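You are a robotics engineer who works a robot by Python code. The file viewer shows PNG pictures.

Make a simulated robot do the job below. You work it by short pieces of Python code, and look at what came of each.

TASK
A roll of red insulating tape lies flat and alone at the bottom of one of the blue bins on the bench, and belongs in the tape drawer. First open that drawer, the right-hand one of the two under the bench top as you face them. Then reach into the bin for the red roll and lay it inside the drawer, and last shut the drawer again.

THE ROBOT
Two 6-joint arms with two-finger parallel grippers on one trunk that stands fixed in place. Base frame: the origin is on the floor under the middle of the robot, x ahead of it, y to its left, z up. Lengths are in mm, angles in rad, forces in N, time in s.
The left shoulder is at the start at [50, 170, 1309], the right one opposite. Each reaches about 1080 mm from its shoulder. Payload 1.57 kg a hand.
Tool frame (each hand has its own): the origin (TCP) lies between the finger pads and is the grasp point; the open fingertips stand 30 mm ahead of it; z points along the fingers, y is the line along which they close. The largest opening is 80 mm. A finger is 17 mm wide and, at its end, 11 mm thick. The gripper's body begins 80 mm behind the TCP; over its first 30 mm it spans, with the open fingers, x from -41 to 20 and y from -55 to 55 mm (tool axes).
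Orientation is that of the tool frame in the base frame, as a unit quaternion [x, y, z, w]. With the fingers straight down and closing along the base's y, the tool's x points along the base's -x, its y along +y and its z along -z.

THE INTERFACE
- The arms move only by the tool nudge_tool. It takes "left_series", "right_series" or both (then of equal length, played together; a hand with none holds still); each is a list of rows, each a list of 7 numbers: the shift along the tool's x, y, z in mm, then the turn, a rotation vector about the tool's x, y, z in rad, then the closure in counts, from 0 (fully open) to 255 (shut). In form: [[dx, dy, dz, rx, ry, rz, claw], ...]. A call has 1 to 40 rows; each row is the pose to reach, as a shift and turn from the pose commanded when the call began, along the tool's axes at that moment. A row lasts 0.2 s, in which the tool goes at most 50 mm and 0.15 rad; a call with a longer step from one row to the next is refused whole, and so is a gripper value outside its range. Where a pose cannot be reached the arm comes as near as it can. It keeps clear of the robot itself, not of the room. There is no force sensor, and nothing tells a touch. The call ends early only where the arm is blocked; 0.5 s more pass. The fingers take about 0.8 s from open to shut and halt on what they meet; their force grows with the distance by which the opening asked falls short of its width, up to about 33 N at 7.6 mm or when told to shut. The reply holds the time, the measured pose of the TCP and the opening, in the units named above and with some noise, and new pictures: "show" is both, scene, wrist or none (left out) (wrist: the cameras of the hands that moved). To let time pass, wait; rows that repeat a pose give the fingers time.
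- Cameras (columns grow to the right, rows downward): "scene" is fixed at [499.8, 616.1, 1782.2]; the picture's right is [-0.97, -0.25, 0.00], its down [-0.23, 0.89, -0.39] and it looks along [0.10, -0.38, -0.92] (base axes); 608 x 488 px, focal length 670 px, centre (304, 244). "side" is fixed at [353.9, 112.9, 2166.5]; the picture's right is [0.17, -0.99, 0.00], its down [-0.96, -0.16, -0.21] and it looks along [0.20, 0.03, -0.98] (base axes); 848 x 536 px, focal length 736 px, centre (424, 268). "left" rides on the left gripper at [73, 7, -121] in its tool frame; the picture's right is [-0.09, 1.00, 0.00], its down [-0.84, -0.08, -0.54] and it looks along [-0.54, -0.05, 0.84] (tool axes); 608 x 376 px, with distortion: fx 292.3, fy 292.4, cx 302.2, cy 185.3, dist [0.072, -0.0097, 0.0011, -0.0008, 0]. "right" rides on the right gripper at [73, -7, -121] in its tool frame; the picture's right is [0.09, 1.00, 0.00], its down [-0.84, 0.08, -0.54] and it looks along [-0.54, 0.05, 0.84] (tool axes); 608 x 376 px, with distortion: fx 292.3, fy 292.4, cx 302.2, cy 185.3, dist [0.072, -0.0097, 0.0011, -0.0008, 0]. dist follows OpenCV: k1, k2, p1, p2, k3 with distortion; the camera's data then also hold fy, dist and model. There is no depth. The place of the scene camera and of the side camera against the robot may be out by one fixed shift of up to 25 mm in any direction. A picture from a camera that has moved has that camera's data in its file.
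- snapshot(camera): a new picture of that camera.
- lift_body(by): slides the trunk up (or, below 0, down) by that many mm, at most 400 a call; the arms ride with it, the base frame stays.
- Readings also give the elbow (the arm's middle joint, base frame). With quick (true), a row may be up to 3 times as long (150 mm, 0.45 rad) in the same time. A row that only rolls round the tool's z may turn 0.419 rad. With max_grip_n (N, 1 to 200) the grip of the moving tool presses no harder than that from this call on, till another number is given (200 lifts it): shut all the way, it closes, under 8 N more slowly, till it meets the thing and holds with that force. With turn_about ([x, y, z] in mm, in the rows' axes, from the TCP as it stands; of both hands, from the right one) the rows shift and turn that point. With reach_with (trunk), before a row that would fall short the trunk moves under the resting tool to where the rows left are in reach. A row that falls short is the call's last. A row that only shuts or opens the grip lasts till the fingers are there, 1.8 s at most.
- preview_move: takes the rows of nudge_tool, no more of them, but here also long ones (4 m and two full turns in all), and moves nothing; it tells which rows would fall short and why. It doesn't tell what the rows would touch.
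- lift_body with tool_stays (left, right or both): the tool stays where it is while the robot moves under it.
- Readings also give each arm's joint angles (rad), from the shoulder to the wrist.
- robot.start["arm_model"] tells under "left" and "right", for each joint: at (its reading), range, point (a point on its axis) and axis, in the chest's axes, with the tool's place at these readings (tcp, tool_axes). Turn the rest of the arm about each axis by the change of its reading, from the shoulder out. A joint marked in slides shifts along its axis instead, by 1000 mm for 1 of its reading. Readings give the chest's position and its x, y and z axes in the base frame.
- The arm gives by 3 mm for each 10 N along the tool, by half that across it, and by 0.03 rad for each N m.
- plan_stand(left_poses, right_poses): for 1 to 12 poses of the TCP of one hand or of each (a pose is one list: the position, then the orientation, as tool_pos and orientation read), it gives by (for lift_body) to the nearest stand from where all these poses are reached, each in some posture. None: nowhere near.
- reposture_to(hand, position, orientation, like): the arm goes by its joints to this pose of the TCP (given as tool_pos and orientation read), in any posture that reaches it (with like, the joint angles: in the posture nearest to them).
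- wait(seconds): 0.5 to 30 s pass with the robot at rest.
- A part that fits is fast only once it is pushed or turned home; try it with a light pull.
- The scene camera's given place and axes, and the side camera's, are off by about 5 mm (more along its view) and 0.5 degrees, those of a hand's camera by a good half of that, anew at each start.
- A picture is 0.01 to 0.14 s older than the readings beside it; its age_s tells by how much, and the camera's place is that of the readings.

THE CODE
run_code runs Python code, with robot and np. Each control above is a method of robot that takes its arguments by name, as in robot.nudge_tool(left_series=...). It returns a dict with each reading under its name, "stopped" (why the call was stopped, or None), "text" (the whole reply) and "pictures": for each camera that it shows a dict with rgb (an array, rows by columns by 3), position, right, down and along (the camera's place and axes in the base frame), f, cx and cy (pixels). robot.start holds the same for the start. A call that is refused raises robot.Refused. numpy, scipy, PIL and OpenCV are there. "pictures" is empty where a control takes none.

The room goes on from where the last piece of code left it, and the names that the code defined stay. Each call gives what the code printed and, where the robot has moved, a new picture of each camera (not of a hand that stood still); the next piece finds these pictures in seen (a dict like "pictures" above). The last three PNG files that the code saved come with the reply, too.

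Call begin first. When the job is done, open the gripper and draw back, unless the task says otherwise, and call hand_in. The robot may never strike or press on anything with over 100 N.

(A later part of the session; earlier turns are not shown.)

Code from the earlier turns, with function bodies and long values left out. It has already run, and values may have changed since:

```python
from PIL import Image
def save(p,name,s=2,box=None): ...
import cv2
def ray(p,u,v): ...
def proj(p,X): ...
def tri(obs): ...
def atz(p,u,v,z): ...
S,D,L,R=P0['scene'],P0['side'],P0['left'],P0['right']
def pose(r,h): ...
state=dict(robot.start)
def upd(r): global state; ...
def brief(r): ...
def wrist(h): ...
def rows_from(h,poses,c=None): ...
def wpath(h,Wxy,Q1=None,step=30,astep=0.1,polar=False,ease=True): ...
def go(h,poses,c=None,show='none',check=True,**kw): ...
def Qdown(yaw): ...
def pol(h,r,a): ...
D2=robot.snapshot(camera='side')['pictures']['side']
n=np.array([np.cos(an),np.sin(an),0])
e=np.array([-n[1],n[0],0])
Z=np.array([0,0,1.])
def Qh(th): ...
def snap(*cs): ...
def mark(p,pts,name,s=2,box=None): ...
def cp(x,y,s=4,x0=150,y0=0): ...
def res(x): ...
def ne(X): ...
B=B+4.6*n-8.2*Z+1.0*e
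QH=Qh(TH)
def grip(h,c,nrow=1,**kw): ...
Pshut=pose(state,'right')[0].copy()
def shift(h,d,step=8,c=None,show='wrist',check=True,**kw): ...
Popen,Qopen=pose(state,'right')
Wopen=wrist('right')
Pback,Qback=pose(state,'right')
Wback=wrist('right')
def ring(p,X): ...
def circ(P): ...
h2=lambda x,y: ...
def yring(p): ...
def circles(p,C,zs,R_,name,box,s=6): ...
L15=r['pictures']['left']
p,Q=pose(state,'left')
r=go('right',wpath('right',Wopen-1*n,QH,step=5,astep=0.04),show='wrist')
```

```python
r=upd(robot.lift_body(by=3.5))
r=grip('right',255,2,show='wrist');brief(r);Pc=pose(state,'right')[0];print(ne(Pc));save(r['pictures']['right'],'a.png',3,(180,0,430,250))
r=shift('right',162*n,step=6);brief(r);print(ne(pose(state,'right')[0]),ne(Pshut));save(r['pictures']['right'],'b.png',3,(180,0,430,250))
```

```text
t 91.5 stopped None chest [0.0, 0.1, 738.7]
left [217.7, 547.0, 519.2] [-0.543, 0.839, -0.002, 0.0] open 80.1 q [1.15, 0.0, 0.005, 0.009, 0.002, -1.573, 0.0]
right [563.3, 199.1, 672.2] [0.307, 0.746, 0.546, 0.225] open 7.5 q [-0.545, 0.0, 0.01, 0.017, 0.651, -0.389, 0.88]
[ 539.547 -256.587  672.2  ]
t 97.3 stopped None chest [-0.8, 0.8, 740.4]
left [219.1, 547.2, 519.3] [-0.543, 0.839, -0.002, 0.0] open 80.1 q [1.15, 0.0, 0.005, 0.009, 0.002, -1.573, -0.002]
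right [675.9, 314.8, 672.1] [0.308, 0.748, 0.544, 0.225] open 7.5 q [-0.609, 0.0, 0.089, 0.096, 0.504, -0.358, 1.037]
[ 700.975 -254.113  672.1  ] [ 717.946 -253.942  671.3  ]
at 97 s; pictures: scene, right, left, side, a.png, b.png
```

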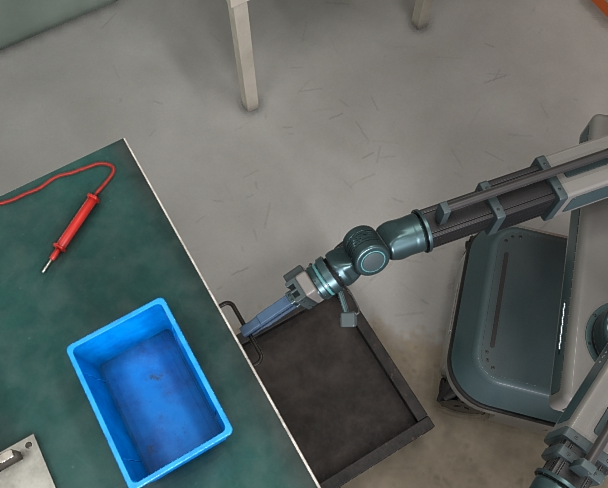

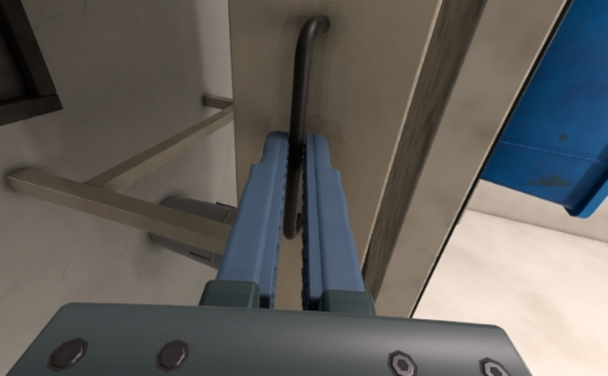

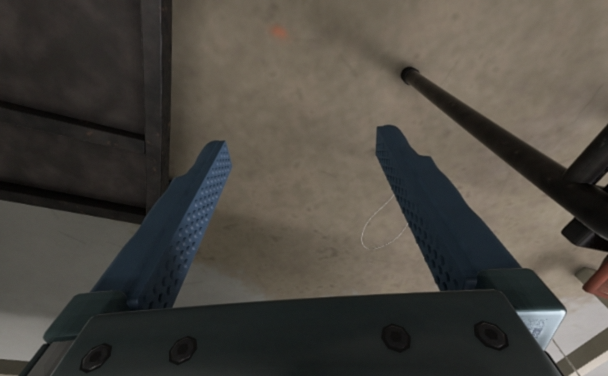

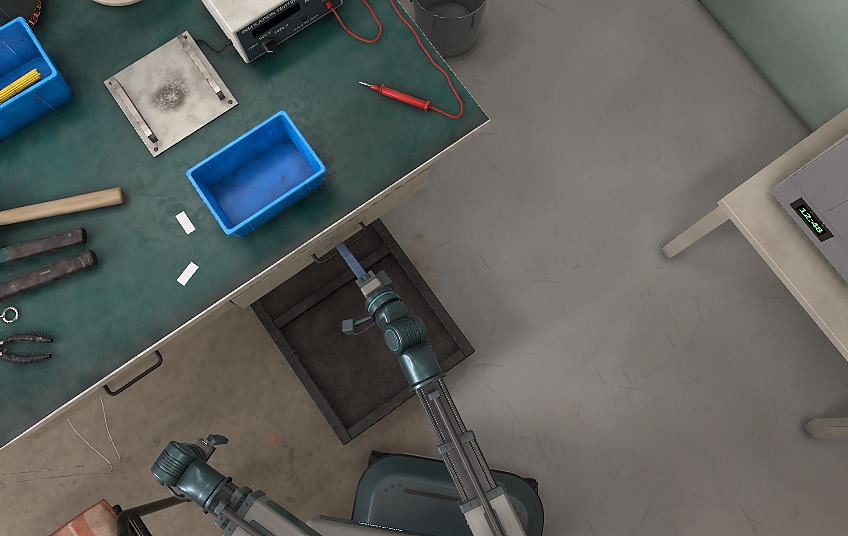

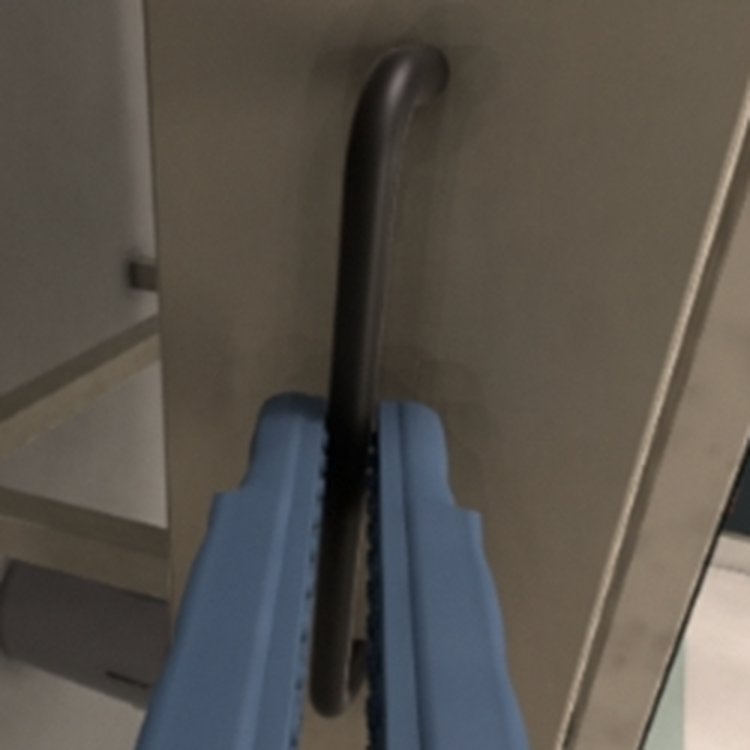

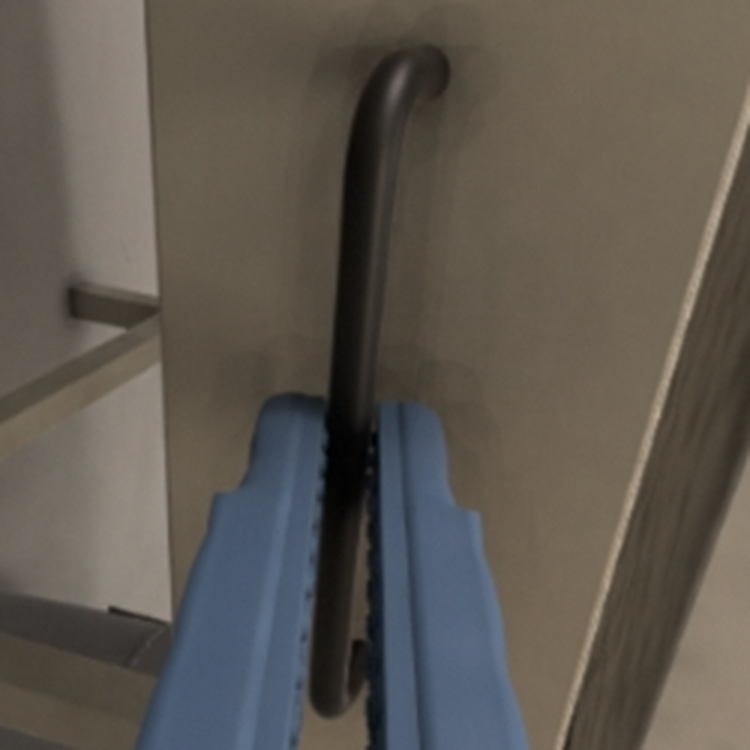

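```python
r=shift('right',20.5*n,step=2);brief(r);print(ne(pose(state,'right')[0]),ne(Pshut));save(r['pictures']['right'],'b.png',3,(180,0,430,250))
```

```text
t 99.7 stopped None chest [-1.0, 0.7, 740.4]
left [218.9, 547.1, 519.5] [-0.543, 0.839, -0.002, 0.0] open 80.1 q [1.15, 0.0, 0.005, 0.009, 0.002, -1.573, -0.002]
right [688.3, 325.6, 672.2] [0.308, 0.748, 0.544, 0.225] open 7.5 q [-0.614, 0.0, 0.098, 0.103, 0.494, -0.356, 1.047]
[ 717.382 -255.216  672.2  ] [ 717.946 -253.942  671.3  ]
at 100 s; pictures: scene, right, side, b.png
```

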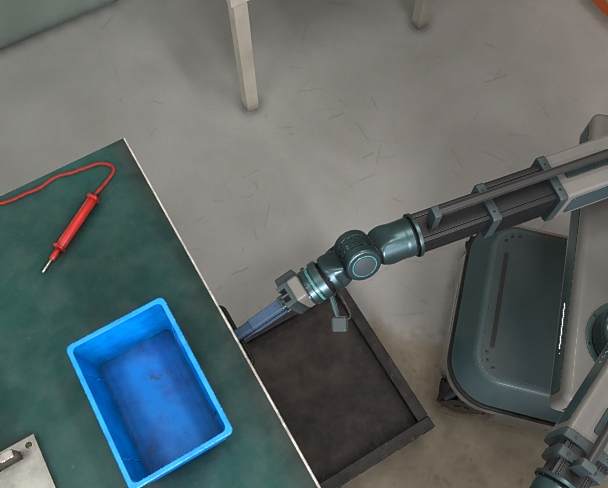

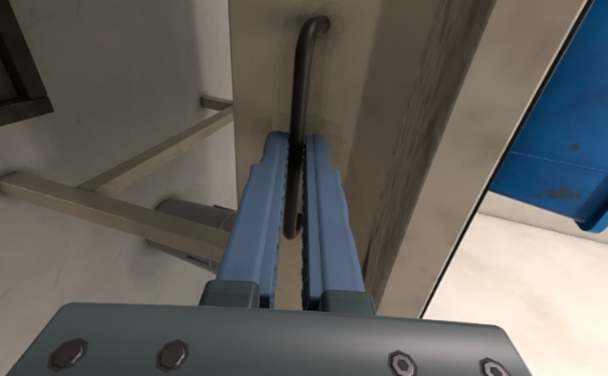

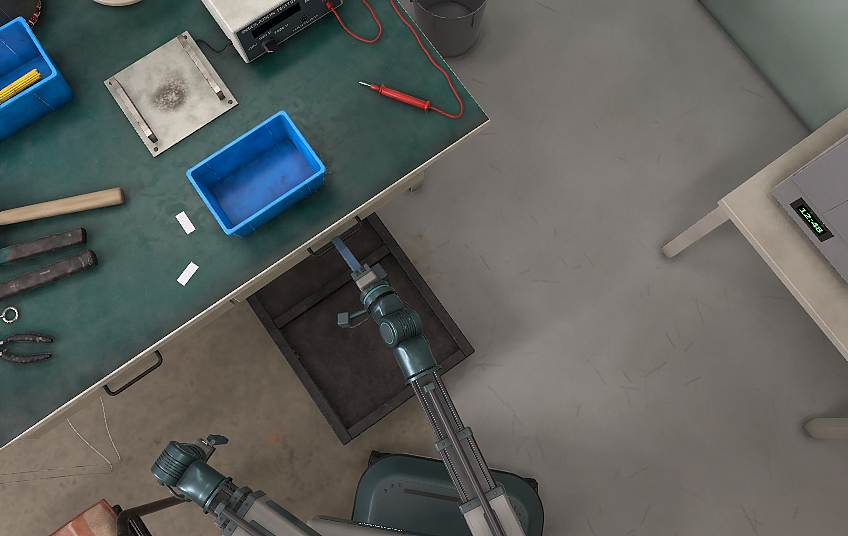

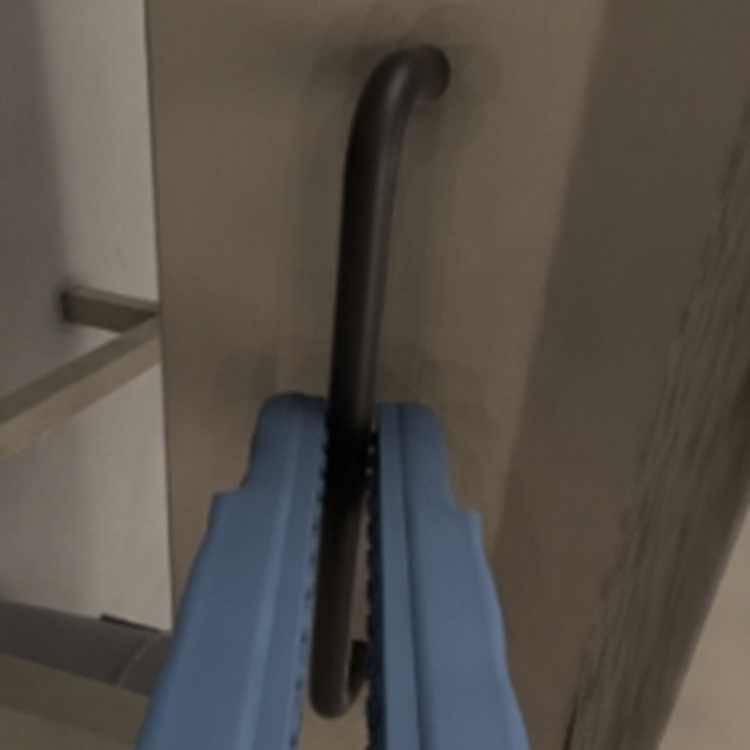

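```python
r=grip('right',172,2,show='none');brief(r)
r=shift('right',-100*n,step=8);brief(r)
r=grip('right',0,1,show='wrist');R6=r['pictures']['right']
hp=[B+t*e for t in (-45,0,45)]+[B+26*n+t*e for t in (-60,60)]
mark(R6,hp,'a.png',4,(180,0,430,220))
S3,D4=snap('scene','side')
A=np.hstack([D2['rgb'][170:320,215:435],D4['rgb'][170:320,215:435]]).astype(np.uint8)
Image.fromarray(cv2.resize(A,None,fx=4,fy=4,interpolation=cv2.INTER_CUBIC)).save('b.png')
A=np.hstack([S['rgb'][285:385,195:295],S3['rgb'][285:385,195:295]]).astype(np.uint8)
Image.fromarray(cv2.resize(A,None,fx=7,fy=7,interpolation=cv2.INTER_CUBIC)).save('c.png')
```

```text
t 101.1 stopped None chest [-0.4, 1.2, 740.4]
left [219.3, 547.6, 519.0] [-0.543, 0.839, -0.001, -0.001] open 80.1 q [1.15, 0.0, 0.005, 0.009, 0.002, -1.573, -0.002]
right [692.9, 328.8, 671.4] [0.308, 0.748, 0.544, 0.225] open 25.7 q [-0.614, 0.0, 0.099, 0.106, 0.492, -0.356, 1.049]
t 104.9 stopped None chest [-0.5, 1.0, 740.4]
left [219.2, 547.4, 519.1] [-0.543, 0.839, -0.001, -0.001] open 80.1 q [1.15, 0.0, 0.005, 0.009, 0.002, -1.573, -0.002]
right [622.6, 259.2, 670.5] [0.308, 0.748, 0.543, 0.225] open 25.7 q [-0.581, 0.0, 0.051, 0.058, 0.564, -0.374, 0.972]
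at 107 s; pictures: scene, right, side, a.png, b.png, c.png
```

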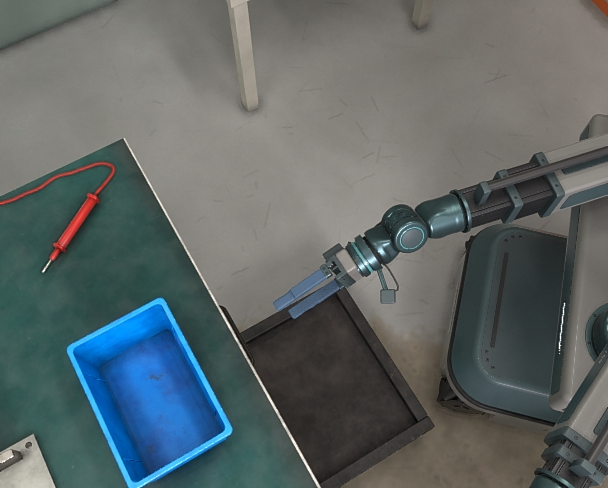

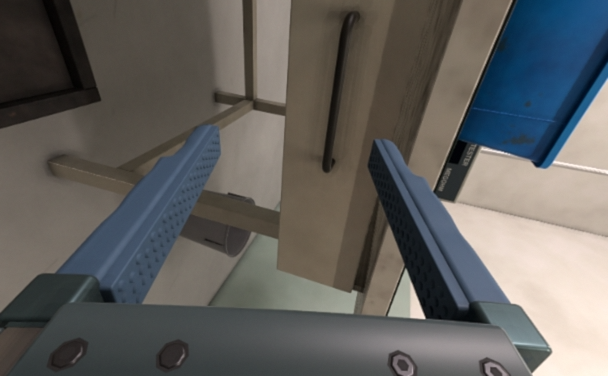

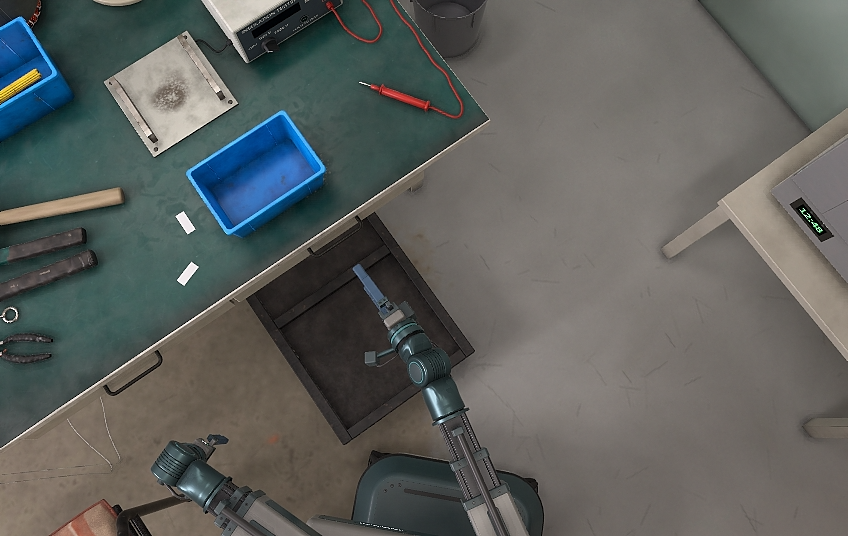

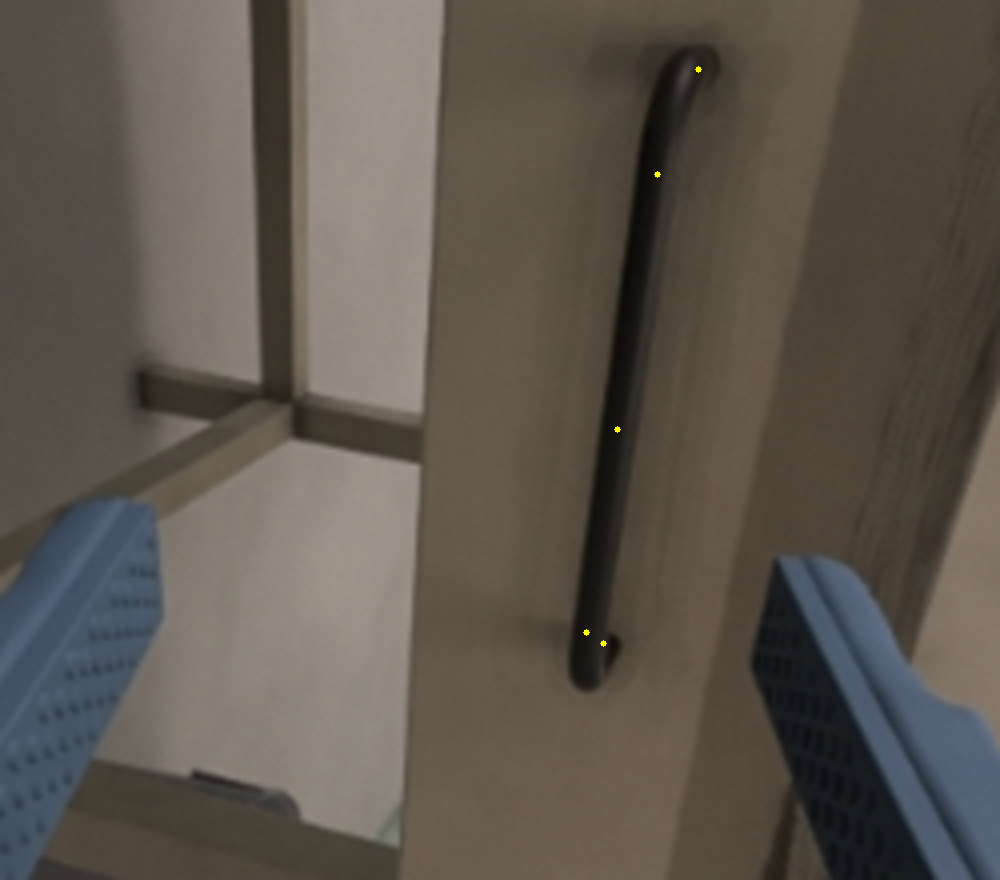

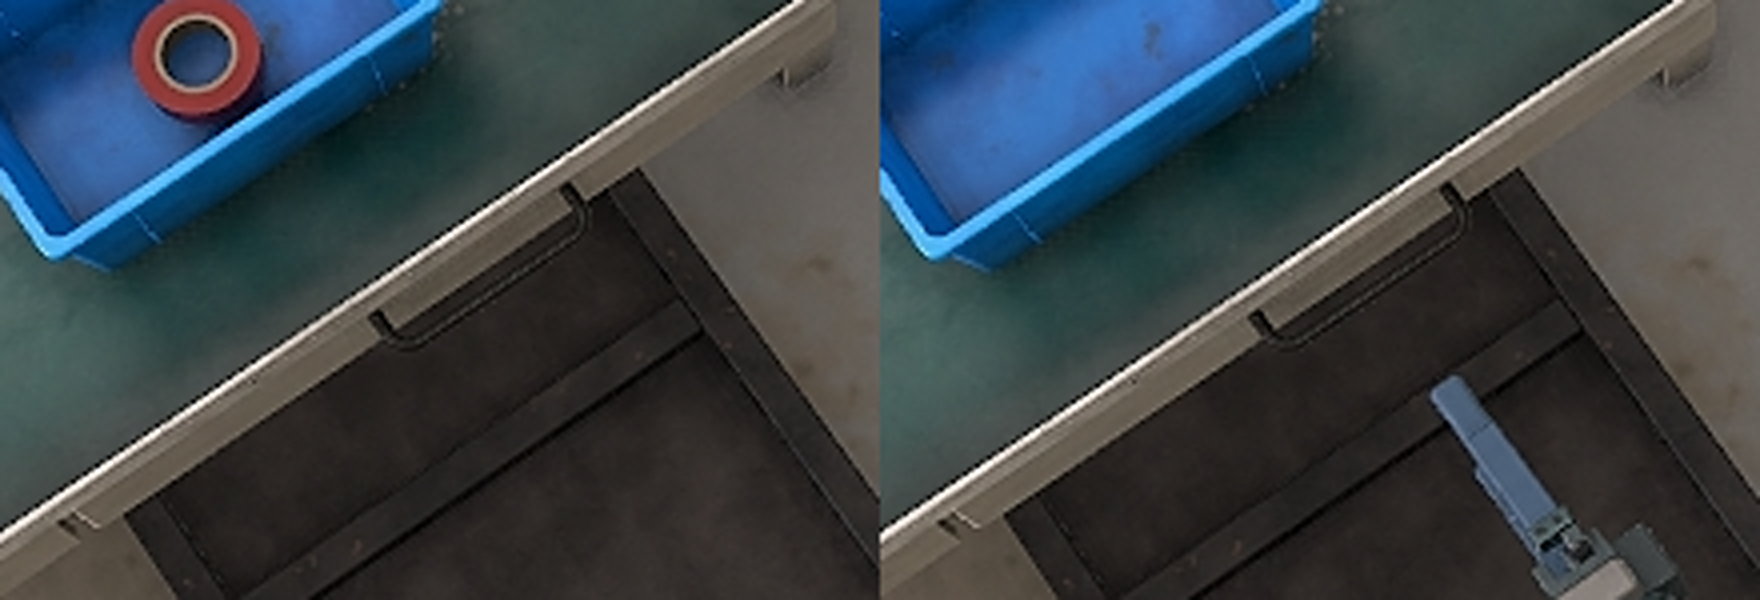

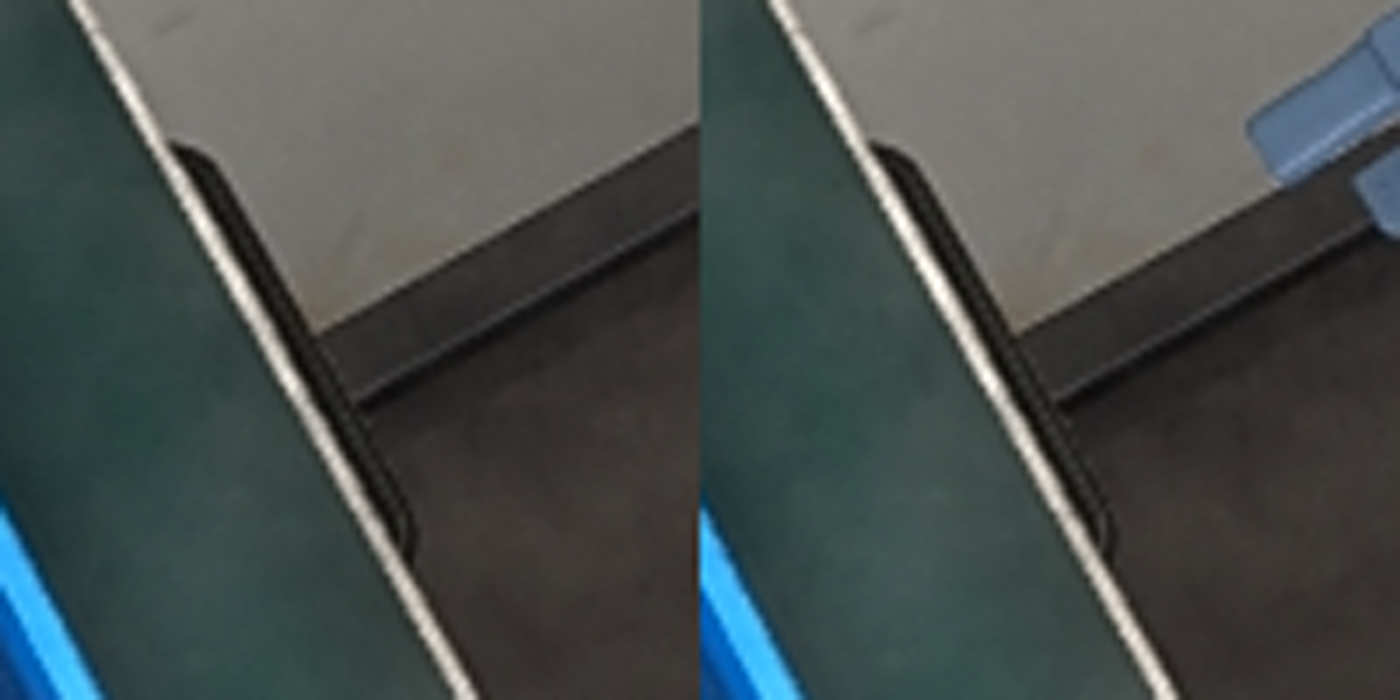

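```python
r=shift('right',-60*n,step=15,show='none');r=upd(robot.lift_body(by=400));r=upd(robot.wait(seconds=1));brief(r)
```

```text
t 114.0 stopped None chest [-0.7, 1.3, 1139.5]
left [218.9, 549.8, 918.9] [-0.543, 0.839, -0.002, 0.0] open 80.1 q [1.152, 0.0, 0.005, 0.009, 0.002, -1.573, -0.002]
right [579.6, 216.0, 1071.0] [0.31, 0.747, 0.545, 0.223] open 79.9 q [-0.555, 0.0, 0.021, 0.028, 0.628, -0.389, 0.909]
at 114 s; pictures: scene, right, left, side
```

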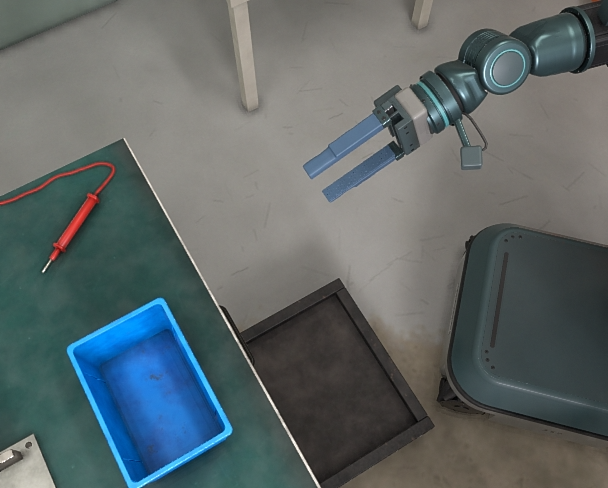

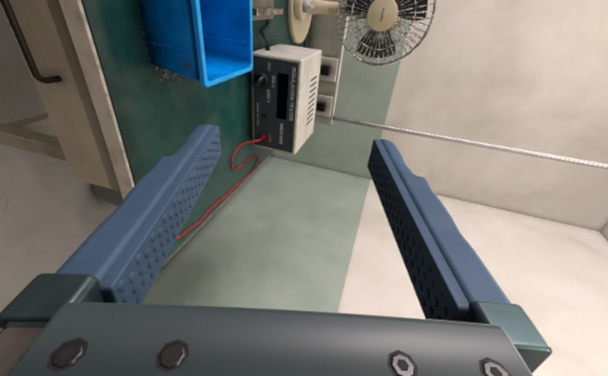

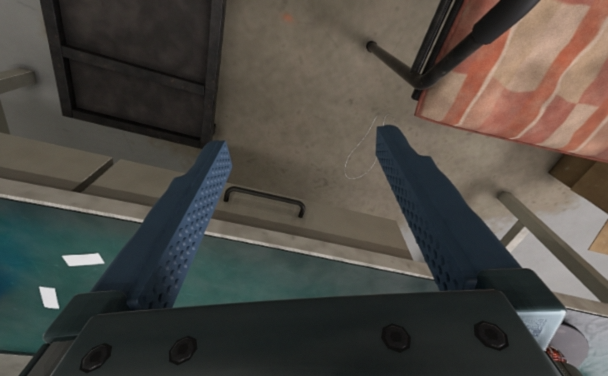

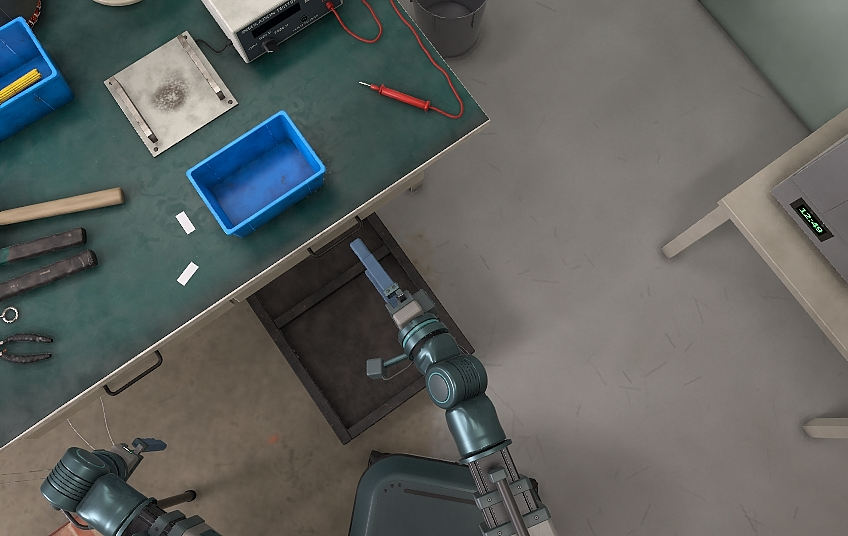

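Request:
hand_in()

```text
Handed in.
```

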